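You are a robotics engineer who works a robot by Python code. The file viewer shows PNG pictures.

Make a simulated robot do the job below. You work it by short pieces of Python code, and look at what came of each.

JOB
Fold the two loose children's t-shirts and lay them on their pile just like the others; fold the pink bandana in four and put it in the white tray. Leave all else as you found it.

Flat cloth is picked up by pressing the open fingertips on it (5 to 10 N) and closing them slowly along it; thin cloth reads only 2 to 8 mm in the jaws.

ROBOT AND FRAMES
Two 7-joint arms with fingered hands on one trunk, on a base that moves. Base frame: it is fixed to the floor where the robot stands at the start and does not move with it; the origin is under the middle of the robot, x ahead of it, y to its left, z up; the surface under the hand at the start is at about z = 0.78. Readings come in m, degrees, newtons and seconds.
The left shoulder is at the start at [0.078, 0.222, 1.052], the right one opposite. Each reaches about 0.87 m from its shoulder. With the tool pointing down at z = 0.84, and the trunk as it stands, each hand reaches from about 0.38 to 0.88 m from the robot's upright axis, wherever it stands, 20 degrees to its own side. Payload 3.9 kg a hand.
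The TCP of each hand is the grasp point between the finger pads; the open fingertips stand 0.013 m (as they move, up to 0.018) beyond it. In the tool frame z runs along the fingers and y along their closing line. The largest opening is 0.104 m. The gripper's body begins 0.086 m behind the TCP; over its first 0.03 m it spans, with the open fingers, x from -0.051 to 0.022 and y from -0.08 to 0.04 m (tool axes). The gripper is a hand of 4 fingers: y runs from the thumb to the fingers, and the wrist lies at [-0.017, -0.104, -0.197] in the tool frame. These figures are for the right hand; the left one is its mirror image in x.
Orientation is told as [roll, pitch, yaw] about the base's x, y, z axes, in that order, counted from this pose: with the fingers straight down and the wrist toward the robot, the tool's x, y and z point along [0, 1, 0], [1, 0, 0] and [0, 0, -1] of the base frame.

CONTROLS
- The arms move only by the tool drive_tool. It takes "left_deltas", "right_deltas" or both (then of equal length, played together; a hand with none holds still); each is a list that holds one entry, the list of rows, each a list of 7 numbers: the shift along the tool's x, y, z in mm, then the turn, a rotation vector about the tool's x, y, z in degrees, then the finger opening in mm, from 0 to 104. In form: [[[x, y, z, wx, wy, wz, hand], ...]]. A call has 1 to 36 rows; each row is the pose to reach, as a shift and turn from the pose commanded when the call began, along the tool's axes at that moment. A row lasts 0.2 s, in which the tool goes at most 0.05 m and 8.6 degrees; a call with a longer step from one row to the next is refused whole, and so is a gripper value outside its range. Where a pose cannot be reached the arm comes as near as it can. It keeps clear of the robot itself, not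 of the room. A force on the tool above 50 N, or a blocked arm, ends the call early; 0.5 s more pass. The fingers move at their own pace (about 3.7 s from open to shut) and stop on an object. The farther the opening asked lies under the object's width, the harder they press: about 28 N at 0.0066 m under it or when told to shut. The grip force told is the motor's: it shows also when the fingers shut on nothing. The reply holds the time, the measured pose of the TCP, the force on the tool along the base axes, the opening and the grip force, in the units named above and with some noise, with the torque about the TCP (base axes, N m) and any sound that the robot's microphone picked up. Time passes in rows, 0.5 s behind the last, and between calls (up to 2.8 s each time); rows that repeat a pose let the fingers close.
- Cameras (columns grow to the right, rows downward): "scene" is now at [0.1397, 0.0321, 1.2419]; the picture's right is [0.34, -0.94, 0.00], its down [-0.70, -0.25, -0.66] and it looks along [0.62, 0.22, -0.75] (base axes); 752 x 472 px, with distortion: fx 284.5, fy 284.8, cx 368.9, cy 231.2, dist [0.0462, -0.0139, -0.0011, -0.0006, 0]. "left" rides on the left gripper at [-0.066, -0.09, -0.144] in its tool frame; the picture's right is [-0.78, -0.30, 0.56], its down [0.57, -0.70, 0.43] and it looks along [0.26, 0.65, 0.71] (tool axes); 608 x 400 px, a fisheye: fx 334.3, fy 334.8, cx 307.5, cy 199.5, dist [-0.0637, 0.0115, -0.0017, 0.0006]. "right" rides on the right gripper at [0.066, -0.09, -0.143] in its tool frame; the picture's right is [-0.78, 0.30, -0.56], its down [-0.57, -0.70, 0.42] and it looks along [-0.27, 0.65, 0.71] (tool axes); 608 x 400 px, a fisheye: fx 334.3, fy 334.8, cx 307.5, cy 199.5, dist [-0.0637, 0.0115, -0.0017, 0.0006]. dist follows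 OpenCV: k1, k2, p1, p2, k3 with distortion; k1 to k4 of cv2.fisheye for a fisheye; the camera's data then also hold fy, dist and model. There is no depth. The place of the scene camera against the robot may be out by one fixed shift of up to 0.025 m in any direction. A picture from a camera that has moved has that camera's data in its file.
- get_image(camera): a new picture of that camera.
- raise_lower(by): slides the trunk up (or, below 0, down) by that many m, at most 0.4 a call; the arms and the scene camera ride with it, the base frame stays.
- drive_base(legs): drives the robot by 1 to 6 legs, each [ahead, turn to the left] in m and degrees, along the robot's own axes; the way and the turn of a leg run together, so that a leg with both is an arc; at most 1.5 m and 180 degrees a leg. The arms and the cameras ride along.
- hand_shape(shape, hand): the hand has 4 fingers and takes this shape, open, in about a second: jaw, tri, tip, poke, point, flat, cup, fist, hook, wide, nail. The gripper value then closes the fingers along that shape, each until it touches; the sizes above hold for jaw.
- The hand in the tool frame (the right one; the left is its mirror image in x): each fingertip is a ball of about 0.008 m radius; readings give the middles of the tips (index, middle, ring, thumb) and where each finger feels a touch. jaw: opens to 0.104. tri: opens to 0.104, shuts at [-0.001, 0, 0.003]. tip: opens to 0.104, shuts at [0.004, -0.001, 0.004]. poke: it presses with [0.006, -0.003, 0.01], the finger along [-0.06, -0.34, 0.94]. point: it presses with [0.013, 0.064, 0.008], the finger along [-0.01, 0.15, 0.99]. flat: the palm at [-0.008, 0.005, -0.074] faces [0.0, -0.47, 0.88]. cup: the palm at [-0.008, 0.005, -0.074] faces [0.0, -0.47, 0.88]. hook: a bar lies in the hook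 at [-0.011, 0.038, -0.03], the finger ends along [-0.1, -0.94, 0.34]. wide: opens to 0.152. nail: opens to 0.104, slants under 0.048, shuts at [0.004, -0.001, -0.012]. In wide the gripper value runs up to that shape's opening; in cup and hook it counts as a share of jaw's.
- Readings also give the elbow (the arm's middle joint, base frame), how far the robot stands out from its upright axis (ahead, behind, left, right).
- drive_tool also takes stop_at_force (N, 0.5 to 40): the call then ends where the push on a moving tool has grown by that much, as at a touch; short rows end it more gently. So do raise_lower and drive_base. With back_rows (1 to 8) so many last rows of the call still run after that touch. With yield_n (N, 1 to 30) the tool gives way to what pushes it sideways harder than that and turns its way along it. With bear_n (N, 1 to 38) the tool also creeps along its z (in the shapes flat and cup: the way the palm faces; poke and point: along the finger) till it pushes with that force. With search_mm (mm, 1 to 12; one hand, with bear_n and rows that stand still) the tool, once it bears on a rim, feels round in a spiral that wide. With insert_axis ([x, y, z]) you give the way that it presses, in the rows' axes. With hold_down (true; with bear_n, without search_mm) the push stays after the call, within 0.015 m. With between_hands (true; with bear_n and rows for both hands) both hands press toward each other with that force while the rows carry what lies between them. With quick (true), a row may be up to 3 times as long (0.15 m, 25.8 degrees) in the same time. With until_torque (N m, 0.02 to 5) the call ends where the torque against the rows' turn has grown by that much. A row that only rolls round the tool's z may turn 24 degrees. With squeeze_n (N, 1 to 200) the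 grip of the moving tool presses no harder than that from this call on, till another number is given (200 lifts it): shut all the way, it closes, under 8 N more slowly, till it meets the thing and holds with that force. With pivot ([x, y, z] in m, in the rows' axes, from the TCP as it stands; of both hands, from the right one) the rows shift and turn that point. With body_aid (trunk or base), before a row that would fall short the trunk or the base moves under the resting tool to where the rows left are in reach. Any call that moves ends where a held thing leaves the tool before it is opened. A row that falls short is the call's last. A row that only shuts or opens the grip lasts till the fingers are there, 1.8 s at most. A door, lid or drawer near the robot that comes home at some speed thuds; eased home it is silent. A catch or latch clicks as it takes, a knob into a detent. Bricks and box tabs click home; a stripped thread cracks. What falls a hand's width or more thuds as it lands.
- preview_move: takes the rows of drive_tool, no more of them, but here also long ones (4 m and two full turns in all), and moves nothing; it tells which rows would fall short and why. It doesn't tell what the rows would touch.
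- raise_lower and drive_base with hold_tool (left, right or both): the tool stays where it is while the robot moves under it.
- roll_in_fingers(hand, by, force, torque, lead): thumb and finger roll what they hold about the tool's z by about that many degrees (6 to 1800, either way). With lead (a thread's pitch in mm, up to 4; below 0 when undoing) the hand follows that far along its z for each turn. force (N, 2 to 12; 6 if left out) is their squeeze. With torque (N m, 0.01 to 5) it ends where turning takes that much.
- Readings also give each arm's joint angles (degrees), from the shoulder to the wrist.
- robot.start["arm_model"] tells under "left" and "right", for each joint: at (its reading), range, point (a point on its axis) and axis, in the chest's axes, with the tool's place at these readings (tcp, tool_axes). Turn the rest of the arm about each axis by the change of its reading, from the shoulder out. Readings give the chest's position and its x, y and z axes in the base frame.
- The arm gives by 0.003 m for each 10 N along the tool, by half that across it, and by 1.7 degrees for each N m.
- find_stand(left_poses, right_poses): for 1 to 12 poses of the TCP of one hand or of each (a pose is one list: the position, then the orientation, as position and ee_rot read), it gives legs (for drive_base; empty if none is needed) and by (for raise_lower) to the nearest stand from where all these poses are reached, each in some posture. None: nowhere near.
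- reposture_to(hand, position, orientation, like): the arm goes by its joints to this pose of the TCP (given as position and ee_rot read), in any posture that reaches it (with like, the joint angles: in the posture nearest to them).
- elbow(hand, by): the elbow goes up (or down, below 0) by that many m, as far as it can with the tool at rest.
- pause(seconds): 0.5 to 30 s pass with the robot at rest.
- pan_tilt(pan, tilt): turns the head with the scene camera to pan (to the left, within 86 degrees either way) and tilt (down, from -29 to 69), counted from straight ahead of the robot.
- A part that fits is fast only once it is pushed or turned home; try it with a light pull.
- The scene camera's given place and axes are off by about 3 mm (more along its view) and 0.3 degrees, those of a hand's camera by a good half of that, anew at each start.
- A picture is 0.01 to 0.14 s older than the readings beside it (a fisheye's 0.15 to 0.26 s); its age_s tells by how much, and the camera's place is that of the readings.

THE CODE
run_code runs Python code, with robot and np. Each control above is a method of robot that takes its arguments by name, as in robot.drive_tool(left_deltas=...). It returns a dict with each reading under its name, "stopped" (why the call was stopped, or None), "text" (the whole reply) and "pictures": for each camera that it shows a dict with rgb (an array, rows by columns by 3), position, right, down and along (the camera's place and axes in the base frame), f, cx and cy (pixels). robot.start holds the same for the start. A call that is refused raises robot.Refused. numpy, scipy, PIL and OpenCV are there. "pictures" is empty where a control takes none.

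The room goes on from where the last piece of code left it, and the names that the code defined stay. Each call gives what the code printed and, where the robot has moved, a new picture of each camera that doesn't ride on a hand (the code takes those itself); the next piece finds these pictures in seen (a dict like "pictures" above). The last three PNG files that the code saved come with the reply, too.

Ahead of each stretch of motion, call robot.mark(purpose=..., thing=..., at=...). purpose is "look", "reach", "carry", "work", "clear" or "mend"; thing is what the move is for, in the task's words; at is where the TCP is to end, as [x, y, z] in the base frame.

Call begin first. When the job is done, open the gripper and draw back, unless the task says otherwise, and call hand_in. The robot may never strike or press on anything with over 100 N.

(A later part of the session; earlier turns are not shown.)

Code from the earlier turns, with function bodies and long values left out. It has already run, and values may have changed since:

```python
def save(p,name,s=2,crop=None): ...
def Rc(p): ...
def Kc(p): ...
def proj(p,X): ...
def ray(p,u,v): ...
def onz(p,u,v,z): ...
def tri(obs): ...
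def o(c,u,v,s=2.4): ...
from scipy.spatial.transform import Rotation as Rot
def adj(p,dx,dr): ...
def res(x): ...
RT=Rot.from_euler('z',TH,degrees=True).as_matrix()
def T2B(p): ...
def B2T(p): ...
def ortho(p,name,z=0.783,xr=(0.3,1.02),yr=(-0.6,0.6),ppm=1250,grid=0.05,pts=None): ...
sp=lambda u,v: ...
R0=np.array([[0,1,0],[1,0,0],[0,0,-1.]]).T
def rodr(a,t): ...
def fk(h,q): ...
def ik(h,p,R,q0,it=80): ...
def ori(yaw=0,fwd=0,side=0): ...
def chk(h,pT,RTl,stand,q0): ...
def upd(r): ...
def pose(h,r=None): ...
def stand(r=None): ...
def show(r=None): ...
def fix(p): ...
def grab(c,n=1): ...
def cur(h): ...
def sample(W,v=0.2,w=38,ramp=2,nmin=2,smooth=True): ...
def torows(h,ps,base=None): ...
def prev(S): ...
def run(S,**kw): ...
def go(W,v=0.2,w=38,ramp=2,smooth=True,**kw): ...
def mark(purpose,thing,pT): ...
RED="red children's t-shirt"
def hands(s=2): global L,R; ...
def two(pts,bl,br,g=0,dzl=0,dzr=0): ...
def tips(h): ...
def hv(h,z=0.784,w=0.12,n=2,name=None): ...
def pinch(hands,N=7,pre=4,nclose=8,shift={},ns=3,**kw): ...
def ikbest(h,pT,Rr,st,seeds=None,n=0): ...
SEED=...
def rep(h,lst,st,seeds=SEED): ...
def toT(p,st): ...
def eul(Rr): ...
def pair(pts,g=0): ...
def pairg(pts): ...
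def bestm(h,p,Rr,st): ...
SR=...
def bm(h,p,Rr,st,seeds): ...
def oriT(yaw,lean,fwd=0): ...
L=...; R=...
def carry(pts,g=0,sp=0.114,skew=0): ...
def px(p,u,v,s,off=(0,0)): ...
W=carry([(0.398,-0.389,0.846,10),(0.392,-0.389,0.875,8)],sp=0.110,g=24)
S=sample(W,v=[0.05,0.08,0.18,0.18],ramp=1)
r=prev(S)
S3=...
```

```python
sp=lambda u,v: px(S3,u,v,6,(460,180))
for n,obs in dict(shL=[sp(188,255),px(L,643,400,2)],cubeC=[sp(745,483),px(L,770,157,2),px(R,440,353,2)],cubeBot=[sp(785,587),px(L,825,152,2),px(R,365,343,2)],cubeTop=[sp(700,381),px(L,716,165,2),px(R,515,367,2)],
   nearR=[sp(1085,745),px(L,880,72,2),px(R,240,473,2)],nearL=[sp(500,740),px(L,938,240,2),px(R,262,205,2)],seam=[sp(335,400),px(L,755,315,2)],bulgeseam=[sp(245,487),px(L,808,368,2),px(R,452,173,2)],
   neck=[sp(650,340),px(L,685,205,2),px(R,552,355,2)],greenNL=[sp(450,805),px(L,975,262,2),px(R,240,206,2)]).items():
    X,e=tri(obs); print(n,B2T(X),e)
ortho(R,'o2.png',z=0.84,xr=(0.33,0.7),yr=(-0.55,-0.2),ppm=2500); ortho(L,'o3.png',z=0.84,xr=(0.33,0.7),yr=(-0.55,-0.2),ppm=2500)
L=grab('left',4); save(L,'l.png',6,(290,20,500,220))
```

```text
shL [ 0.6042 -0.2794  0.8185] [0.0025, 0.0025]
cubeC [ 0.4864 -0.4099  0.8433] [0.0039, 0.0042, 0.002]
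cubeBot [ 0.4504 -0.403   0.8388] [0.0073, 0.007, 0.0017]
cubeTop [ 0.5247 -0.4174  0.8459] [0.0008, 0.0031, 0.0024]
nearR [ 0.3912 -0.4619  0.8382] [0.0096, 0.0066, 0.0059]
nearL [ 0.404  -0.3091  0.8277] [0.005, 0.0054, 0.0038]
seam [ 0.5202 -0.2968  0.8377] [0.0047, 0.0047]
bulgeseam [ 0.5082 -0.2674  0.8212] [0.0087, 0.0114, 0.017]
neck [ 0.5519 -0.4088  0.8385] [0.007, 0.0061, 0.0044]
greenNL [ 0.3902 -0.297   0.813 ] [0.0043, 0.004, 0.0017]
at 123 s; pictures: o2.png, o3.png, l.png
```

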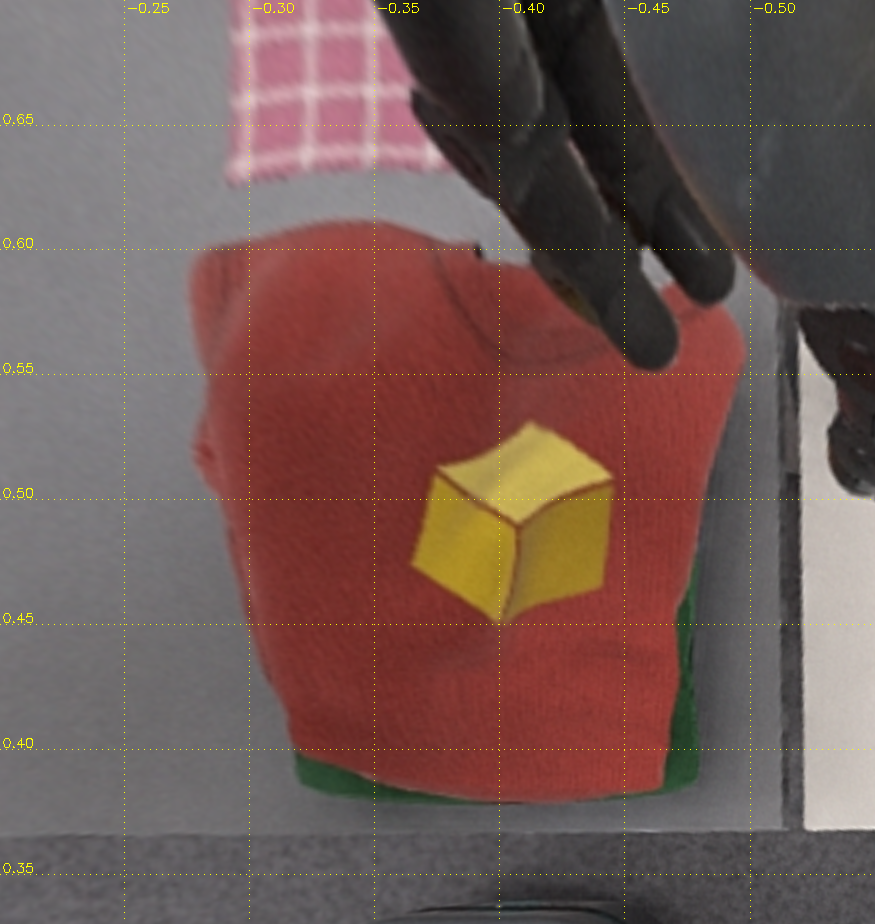

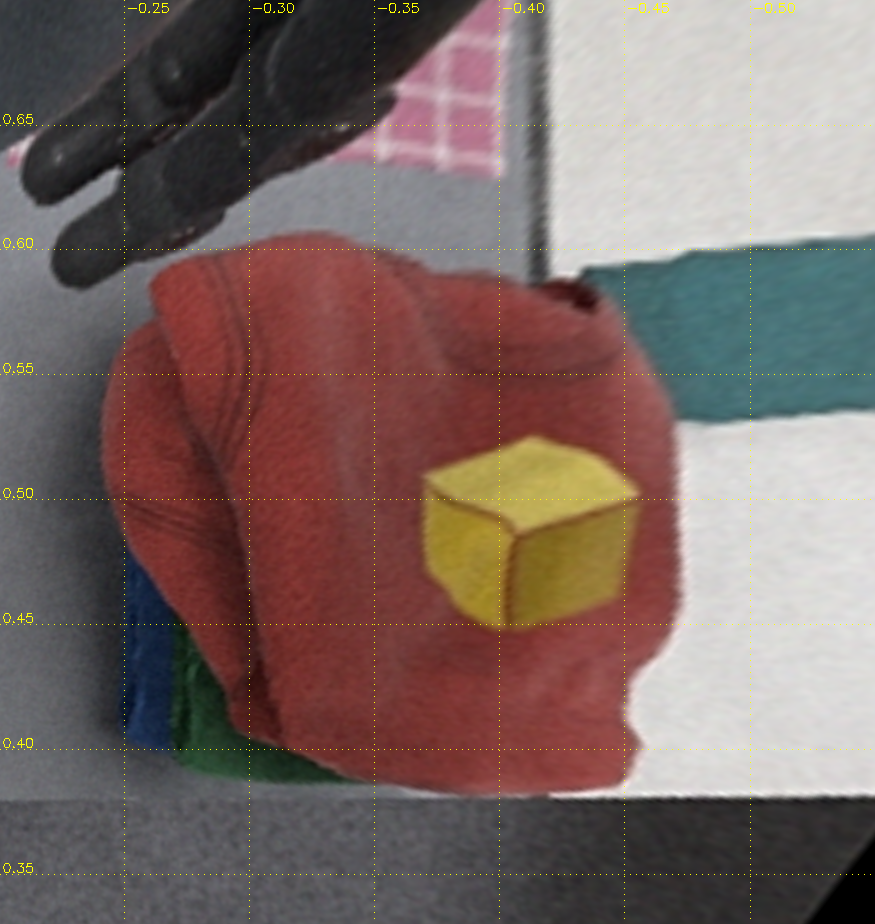

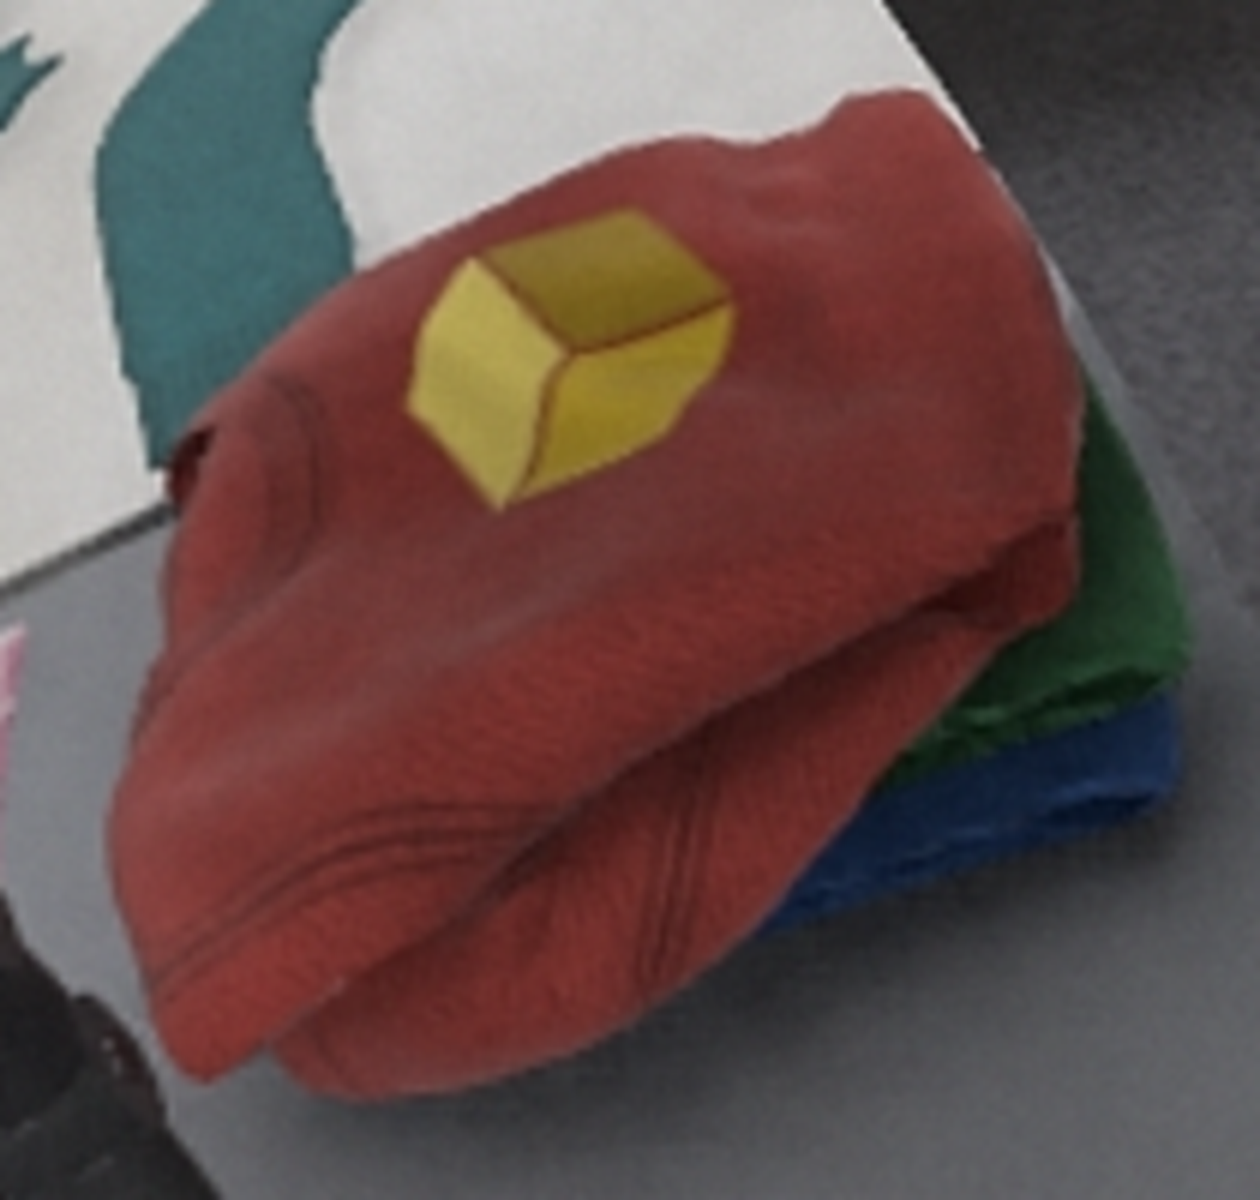

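```python
SL=[[78,9,-74,55,101,-51,-39],[60,30,-60,80,90,-60,-30],[90,10,-80,70,70,-60,20]]
for st in [(0.035,0,0,1.125),(0.035,0,-30,1.125),(0.10,-0.02,-25,1.125),(0.14,-0.03,-25,1.125),(0.13,-0.03,-30,1.08)]:
    print(st)
    print('  R pinch',bm('right',(0.555,-0.485,0.83),ori(90,0,12),st,SR),' R hold',bm('right',(0.40,-0.52,1.0),ori(50),st,SR+SEED))
    print('  L pinch',bm('left',(0.565,-0.455,0.83),ori(-90),st,SL),bm('left',(0.565,-0.455,0.83),ori(-70),st,SL))
R=grab('right',4); save(R,'r.png',6,(170,70,370,280))
```

```text
(0.035, 0, 0, 1.125)
  R pinch (17, [48, 71, -47, 47, 132, -98, -106])  R hold (23, [-32, 73, 55, 107, 114, -92, -47])
  L pinch None None
(0.035, 0, -30, 1.125)
  R pinch None  R hold (37, [62, 78, -46, 94, 122, -78, -51])
  L pinch (36, [82, 13, -80, 51, 94, -43, -10]) (40, [85, 17, -91, 62, 74, -38, 33])
(0.1, -0.02, -25, 1.125)
  R pinch (21, [71, 45, -71, 43, 135, -94, -105])  R hold (34, [23, 95, -9, 110, 128, -75, -50])
  L pinch (38, [85, 15, -86, 68, 85, -39, 7]) (39, [86, 16, -92, 74, 63, -41, 47])
(0.14, -0.03, -25, 1.125)
  R pinch (26, [68, 58, -72, 64, 138, -87, -101])  R hold (30, [-11, 100, 23, 114, 133, -73, -53])
  L pinch (41, [85, 18, -89, 79, 76, -38, 21]) (41, [85, 18, -91, 83, 56, -45, 55])
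(0.13, -0.03, -30, 1.08)
  R pinch (22, [74, 49, -70, 57, 137, -93, -99])  R hold (33, [34, 91, -11, 111, 128, -82, -45])
  L pinch (52, [87, 29, -87, 87, 77, -41, 23]) (51, [87, 28, -89, 91, 59, -48, 56])
at 123 s; pictures: r.png
```

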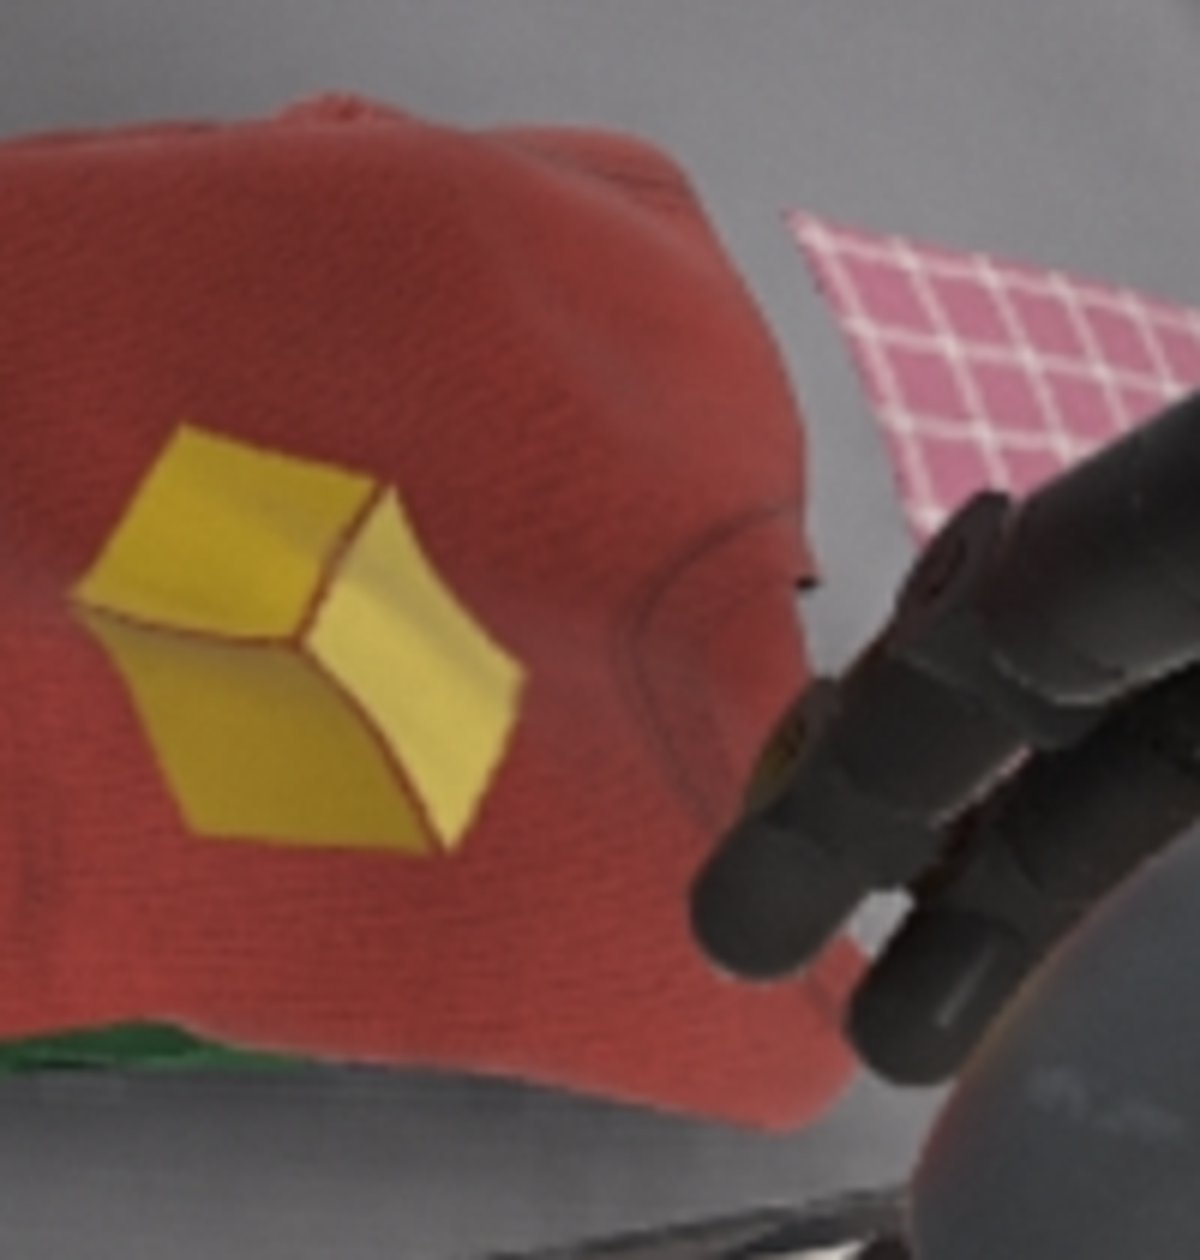

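```python
mark('mend',RED,(0.555,-0.487,0.87))
upd(robot.drive_base(legs=[[0.07,-25]],hold_tool='both')); show()
W={'right':[((0.52,-0.505,0.93),ori(70,0,6),38),((0.553,-0.487,0.875),ori(85,0,12),34)]}
S=sample(W,v=0.12,ramp=1); r=prev(S)
if 'every row' in r['text']:
    run(S); show(); S3=grab('scene',3); save(S3,'s.png',5,(300,120,560,320)); hands()
```

```text
t 126.3 stopped None stand [  0.084  -0.013 -17.8     1.124]
  left [ 0.5214 -0.1298  0.9684] rpy [  0.   -0.1 -70.2] F [ 0.5 -0.3 -0.5] w 0.0384 gf 0.1 q [ 98.  76. -93. 140.  73. -42.  43.]
  right [ 0.4703 -0.5304  0.9628] rpy [ 0.9  0.4 49.9] F [-0.4 -0.3  0. ] w 0.039 gf 0.1 q [ 22.  61.   7. 100.  96. -98. -44.]
   cut short leg 1
7 rows; every row is in reach
right fingertips at the last pose, as now bent (base frame): [[0.66, -0.269, 0.877], [0.68, -0.265, 0.877], [0.701, -0.261, 0.879], [0.682, -0.321, 0.866]]
t 128.1 stopped None stand [  0.084  -0.013 -17.8     1.124]
  left [ 0.5211 -0.1296  0.9687] rpy [  0.1  -0.1 -70.1] F [ 0.4  0.3 -0.5] w 0.0384 gf 0.1 q [ 98.  76. -93. 140.  74. -42.  42.]
  right [ 0.5532 -0.4861  0.8753] rpy [  1.2 -12.1  84.8] F [-0.1 -0.2 -0.1] w 0.0352 gf 0.0 q [  48.   47.  -16.   60.  101. -108.  -85.]
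   right joints allow a turn about the tool's z of [250.0, -30.0]
at 128 s; pictures: scene, s.png, l.png, r.png
```

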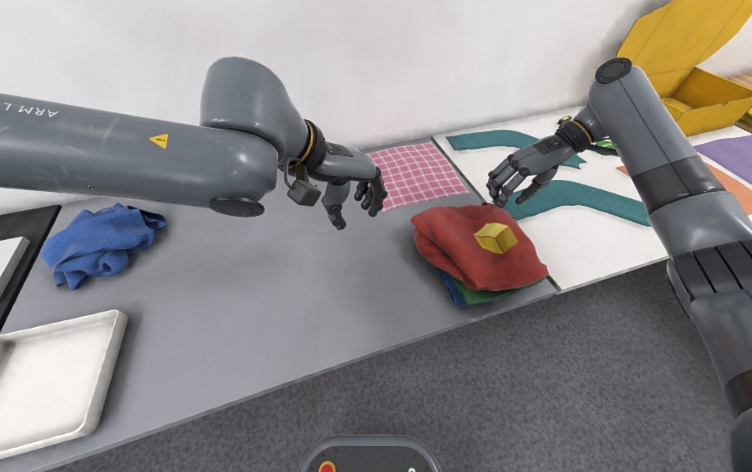

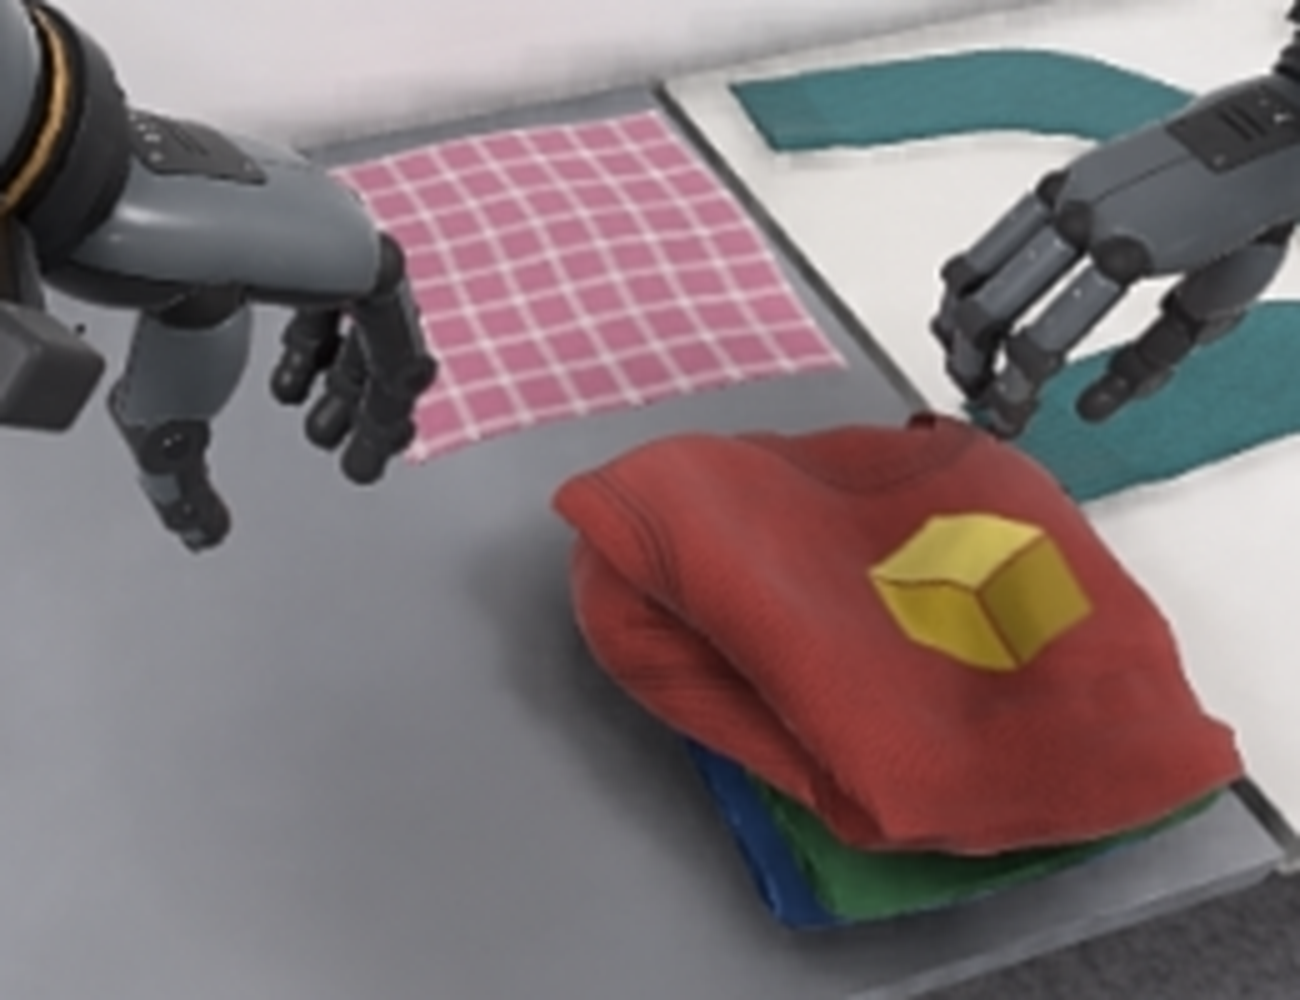

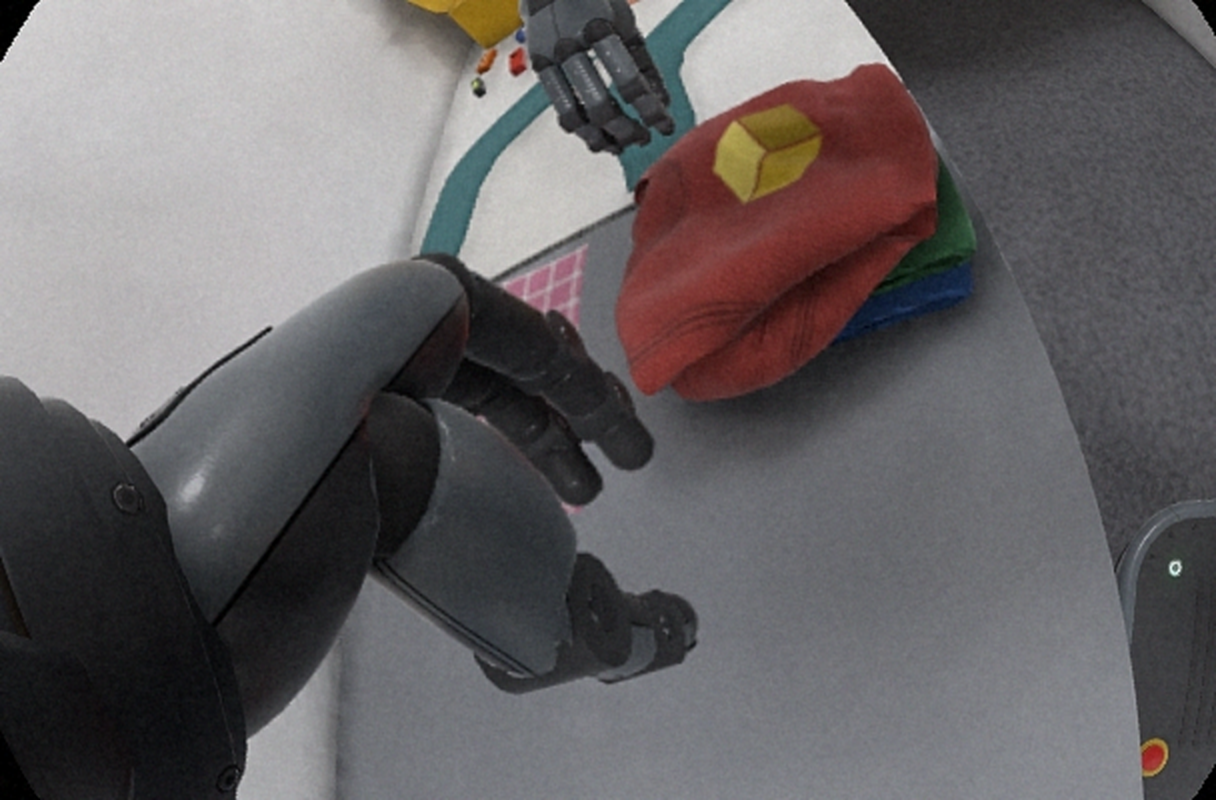

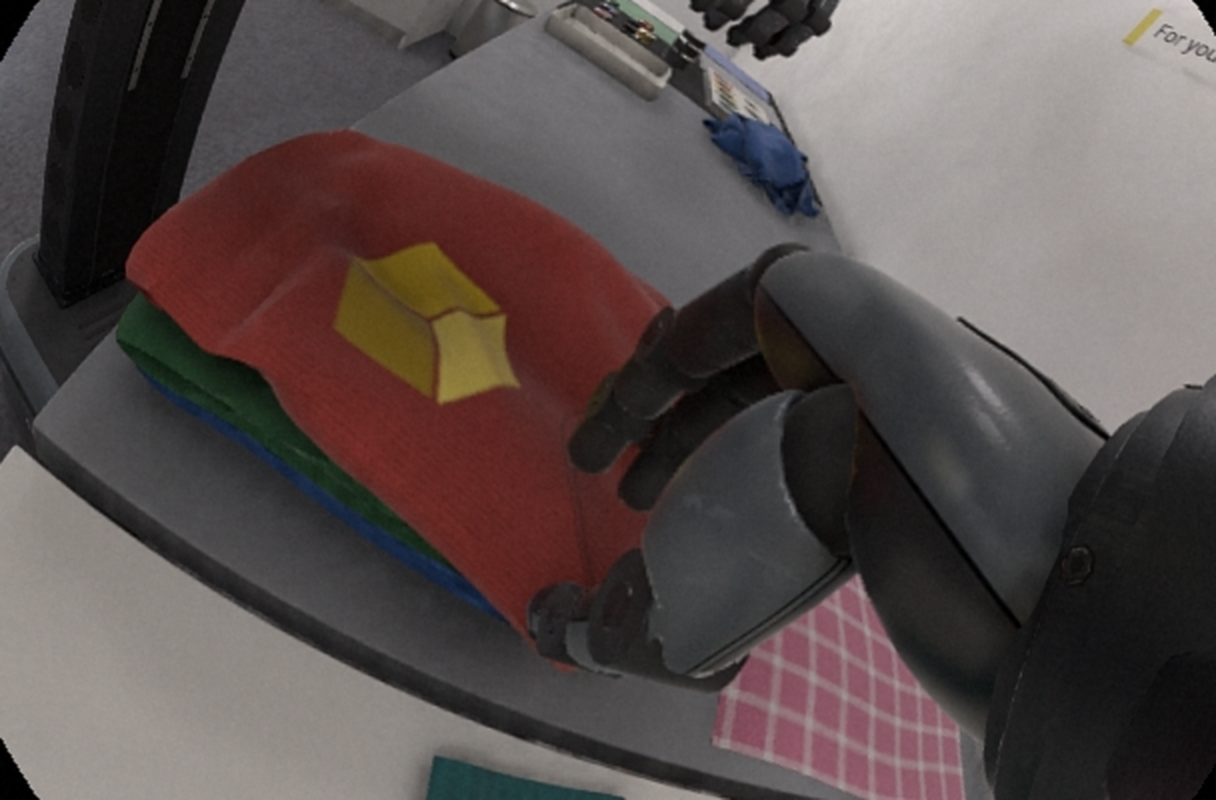

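```python
def camat(c,h,pT,rpy):
    p0,R0_=pose(h); R1=Rot.from_euler('xyz',rpy,degrees=True).as_matrix()@R0
    D=RT@R1@R0_.T@RT.T; q=dict(c); q['position']=T2B(pT)+D@(c['position']-T2B(p0))
    for k in ['right','down','along']: q[k]=D@c[k]
    return q
Ro=camat(R,'right',np.array([0.47,-0.5316,0.9637]),[0.8,0.3,50.2])
for n,obs in dict(corner=[px(Ro,795,1128,6,(170,70)),px(R,565,668,2)],cubeR=[px(Ro,450,853,6,(170,70)),px(R,440,403,2)],cubeC=[px(Ro,302,638,6,(170,70)),px(R,432,319,2)],notch=[px(Ro,160,1020,6,(170,70)),px(R,262,372,2)],nearR=[px(Ro,240,473,2),px(R,128,275,2)],gNR=[px(Ro,248,505,2),px(R,118,335,2)]).items():
    X,e=tri(obs); print(n,B2T(X),e)
for uv in [(400,510),(450,560),(500,615),(530,650)]:
    print([B2T(onz(*px(R,*uv,2),z)).round(3) for z in (0.80,0.815,0.83)])
```

```text
corner [ 0.5847 -0.4917  0.8077] [0.0006, 0.0006]
cubeR [ 0.5011 -0.4526  0.8542] [0.0009, 0.0009]
cubeC [ 0.4866 -0.4115  0.8469] [0.001, 0.001]
notch [ 0.4503 -0.4758  0.8511] [0.0017, 0.0017]
nearR [ 0.386  -0.4631  0.8355] [0.0003, 0.0003]
gNR [ 0.3899 -0.4712  0.8157] [0.0002, 0.0002]
[array([ 0.51 , -0.457,  0.8  ]), array([ 0.508, -0.468,  0.815]), array([ 0.506, -0.479,  0.83 ])]
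[array([ 0.534, -0.466,  0.8  ]), array([ 0.53 , -0.476,  0.815]), array([ 0.526, -0.486,  0.83 ])]
[array([ 0.558, -0.478,  0.8  ]), array([ 0.552, -0.487,  0.815]), array([ 0.546, -0.496,  0.83 ])]
[array([ 0.573, -0.487,  0.8  ]), array([ 0.566, -0.495,  0.815]), array([ 0.559, -0.503,  0.83 ])]
at 128 s; pictures: none, as the robot has not moved
```

```python
for tl,yw in [(26,78),(20,70),(15,65)]:
    W={'right':[((0.562,-0.488,0.845),ori(yw,0,tl),34),((0.564,-0.485,0.819),ori(yw,0,tl),34)]}
    S=sample(W,v=0.07,ramp=1); r=prev(S)
    if 'every row' in r['text']:
        mark('mend',RED,W['right'][-1][0]); run(S); show(); hands(); break
```

```text
5 rows; right hand would fall short: row 5 (row 5: the arm is stretched; short by 0.008 m and 0.0 degrees; the last pose is in reach with the trunk moved by -0.05 m; with body_aid the robot looks for a place from which the rows are in reach)
right fingertips at the last pose, as now bent (base frame): [[0.674, -0.267, 0.827], [0.694, -0.266, 0.825], [0.715, -0.263, 0.826], [0.687, -0.313, 0.805]]
5 rows; every row is in reach
right fingertips at the last pose, as now bent (base frame): [[0.677, -0.265, 0.824], [0.697, -0.267, 0.822], [0.718, -0.266, 0.823], [0.684, -0.314, 0.808]]
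t 129.6 stopped None stand [  0.081  -0.012 -17.8     1.124]
  left [ 0.5191 -0.1287  0.9694] rpy [  0.1  -0.2 -70.2] F [ 0.4 -0.2 -0.5] w 0.0384 gf 0.0 q [ 98.  76. -93. 140.  73. -42.  43.]
  right [ 0.5632 -0.4866  0.8316] rpy [  5.9 -19.8  69.1] F [-4.  -2.8 20.7] w 0.0368 gf 0.0 q [  45.   43.  -13.   51.  102. -100.  -82.]
   right joints allow a turn about the tool's z of [240.0, -10.0]
at 130 s; pictures: scene, l.png, r.png
```

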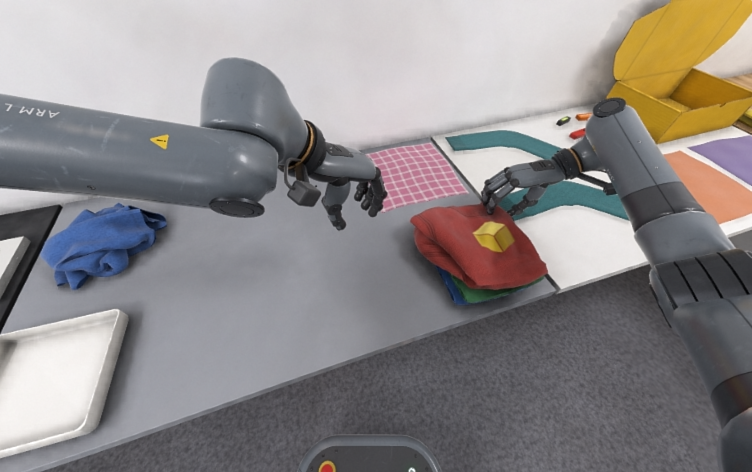

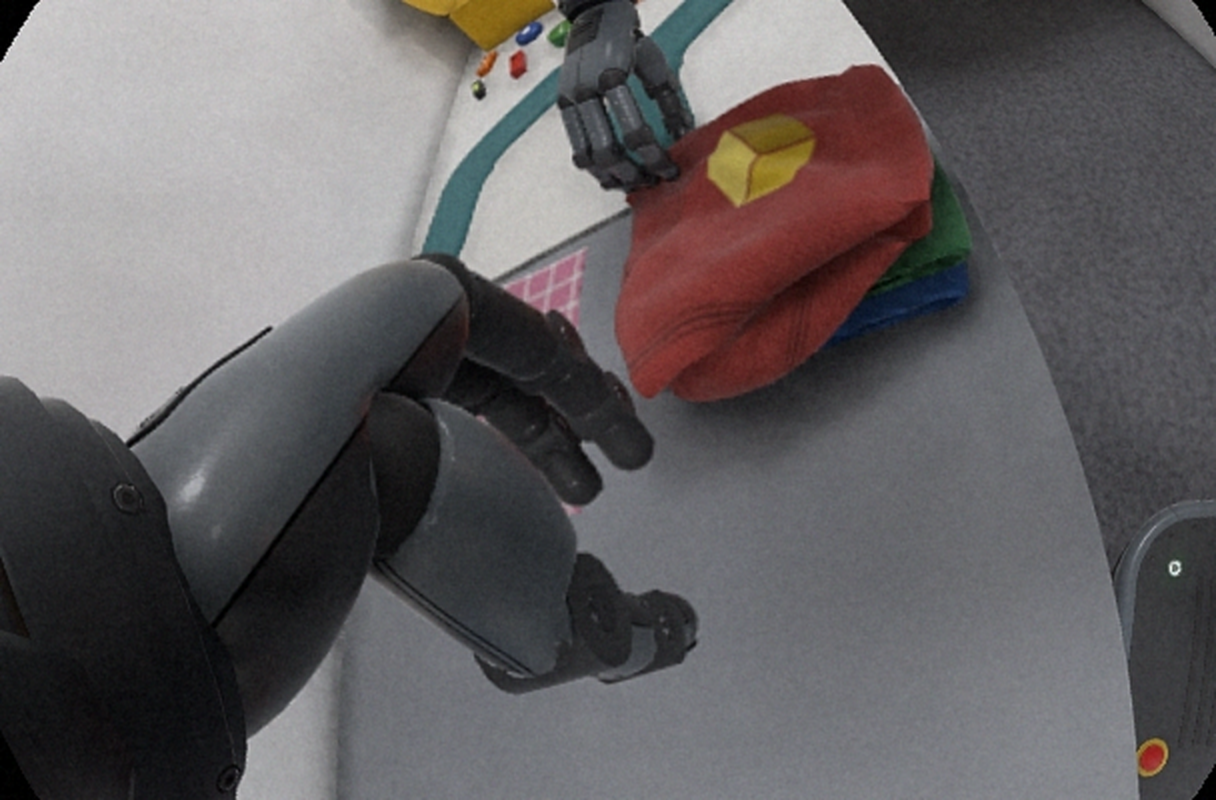

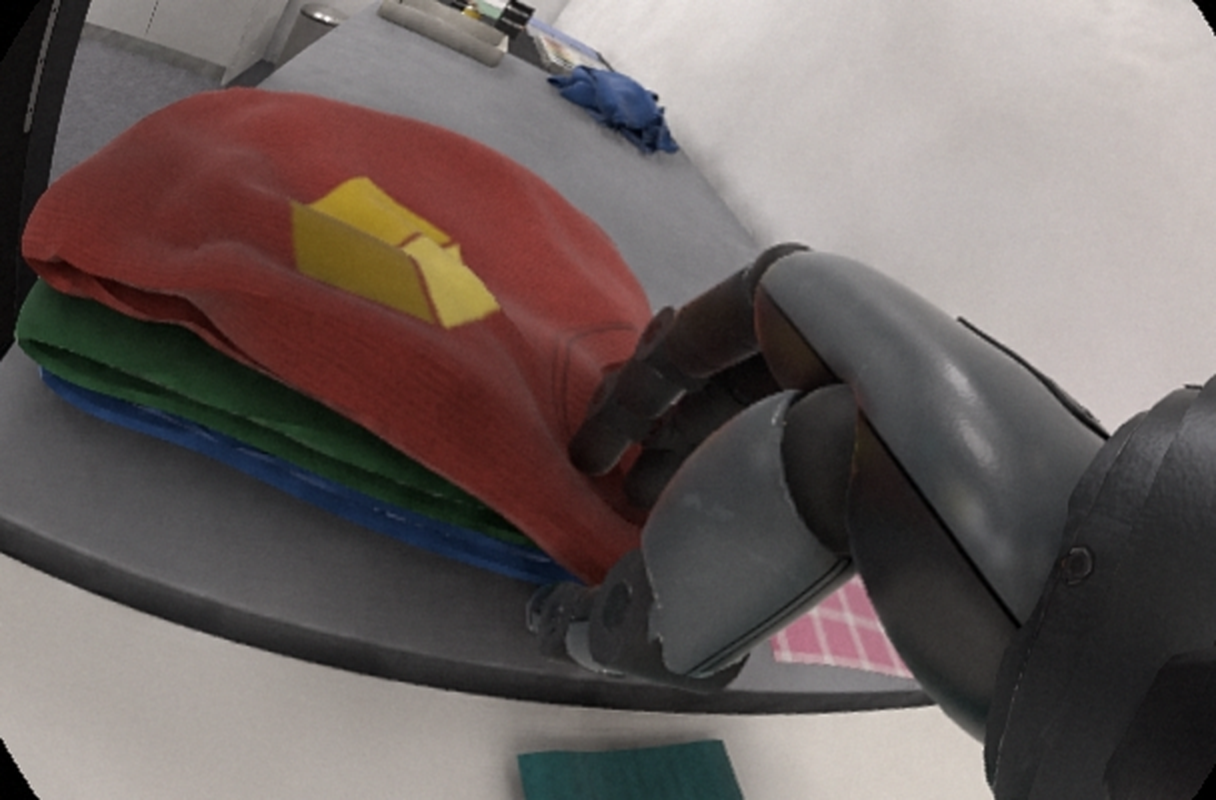

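```python
r=pinch(['right'],N=4,shift={'right':(0,0,0.009)},pre=2,ns=1,nclose=8); show(); hands()
```

```text
t 132.6 stopped None stand [  0.083  -0.012 -17.8     1.124]
  left [ 0.5207 -0.1292  0.969 ] rpy [  0.1  -0.1 -70.1] F [ 0.5 -0.2 -0.1] w 0.0384 gf 0.0 q [ 98.  76. -93. 140.  74. -42.  43.]
  right [ 0.5651 -0.4861  0.8372] rpy [  6.5 -19.1  69. ] F [-0.2  1.6  7.6] w 0.0083 gf 27.6 q [  45.   44.  -13.   52.  102. -101.  -80.]
   left_mean force [0.35, 0.01, -0.08]
   right_mean force [-0.66, 1.31, 5.44]
   right joints allow a turn about the tool's z of [240.0, -10.0]
at 133 s; pictures: scene, l.png, r.png
```

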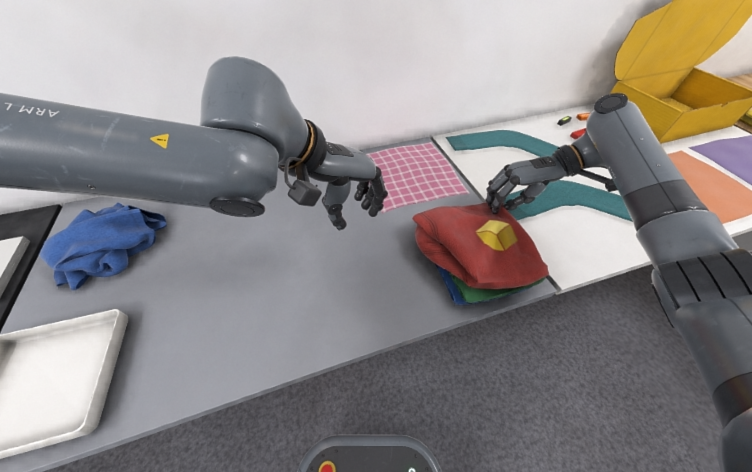

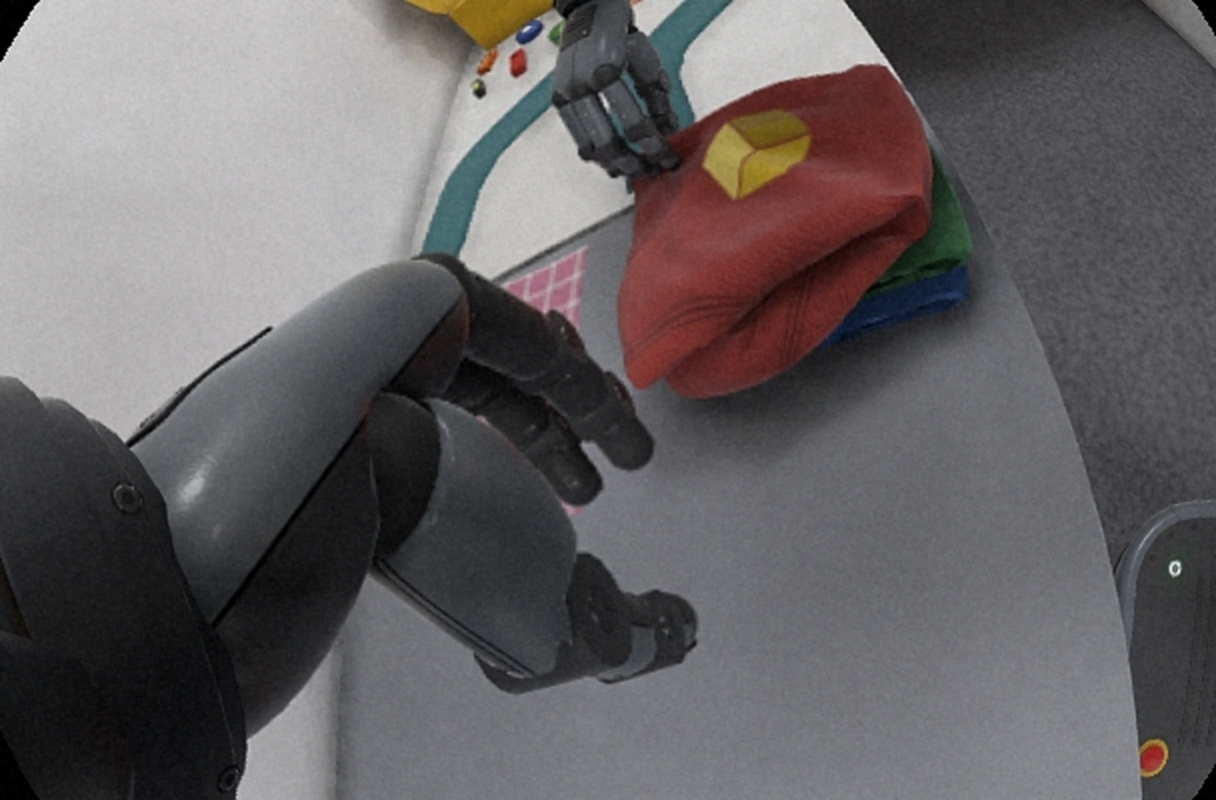

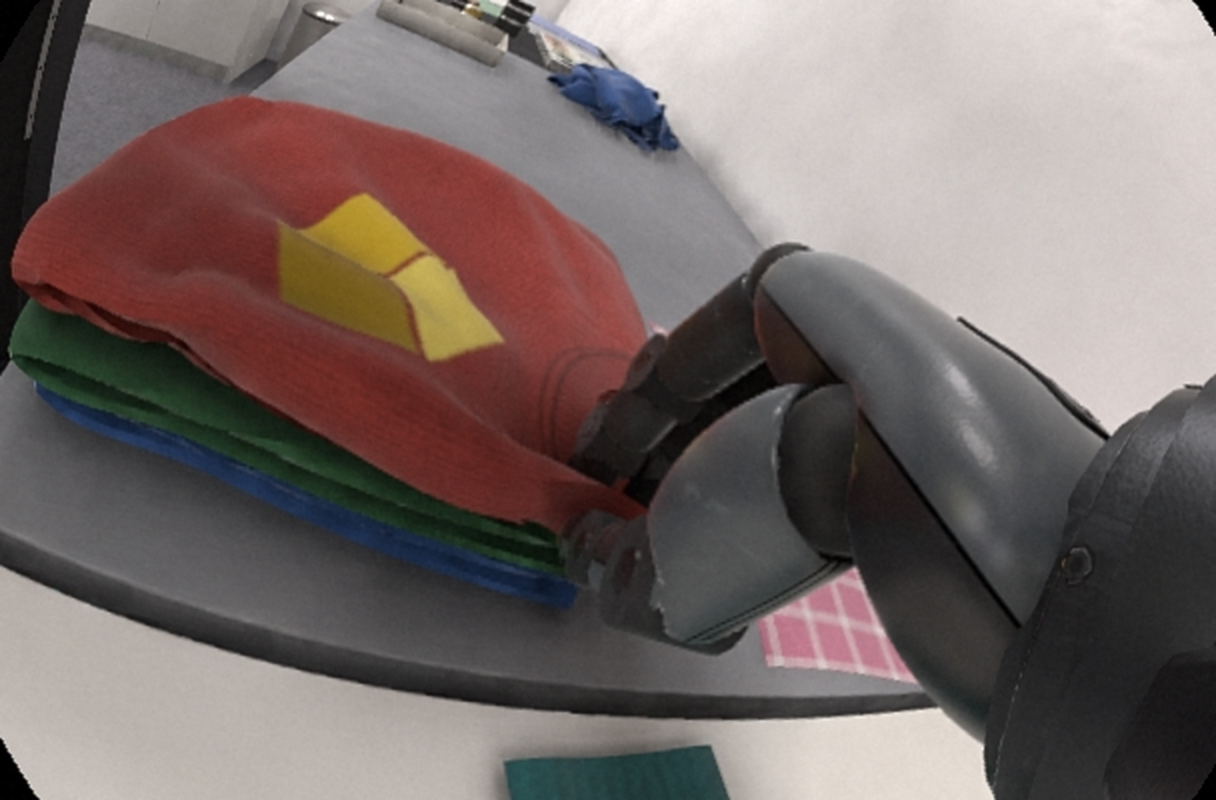

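```python
W={'right':[((0.553,-0.483,0.89),ori(68,0,18),0),((0.49,-0.48,0.965),ori(62,8,15),0),((0.40,-0.49,1.0),ori(55,15,12),0),((0.35,-0.52,1.0),ori(50,15,12),0)],
   'left':[((0.525,-0.14,0.969),ori(-71),38),((0.54,-0.17,0.965),ori(-74),38),((0.555,-0.21,0.96),ori(-77),38),((0.565,-0.25,0.955),ori(-80),38)]}
S=sample(W,v=0.1,ramp=1); r=prev(S)
if 'every row' in r['text']:
    mark('mend',RED,W['right'][-1][0]); run(S); show(); S3=grab('scene',3); save(S3,'s.png',4,(360,120,680,360)); hands()
```

```text
17 rows; every row is in reach
left fingertips at the last pose, as now bent (base frame): [[0.619, -0.094, 0.95], [0.638, -0.085, 0.95], [0.656, -0.076, 0.954], [0.602, -0.041, 0.951]]
right fingertips at the last pose, as now bent (base frame): [[0.491, -0.373, 0.998], [0.508, -0.381, 0.999], [0.524, -0.393, 1.002], [0.49, -0.392, 0.997]]
t 136.6 stopped None stand [  0.084  -0.013 -17.8     1.124]
  left [ 0.5659 -0.2504  0.9544] rpy [  0.1   0.  -80. ] F [ 0.3  0.1 -0.2] w 0.0374 gf 0.1 q [ 98.  50. -91. 112.  86. -40.  26.]
  right [ 0.3509 -0.5214  0.9974] rpy [ -3.5 -18.1  49. ] F [-0.1  0.  -0.9] w 0.0054 gf 28.3 q [-11.  58.  43. 115. 116. -94. -49.]
   left joints allow a turn about the tool's z of [130.0, -160.0]
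   right joints allow a turn about the tool's z of [80.0, -130.0]
at 138 s; pictures: scene, s.png, l.png, r.png
```

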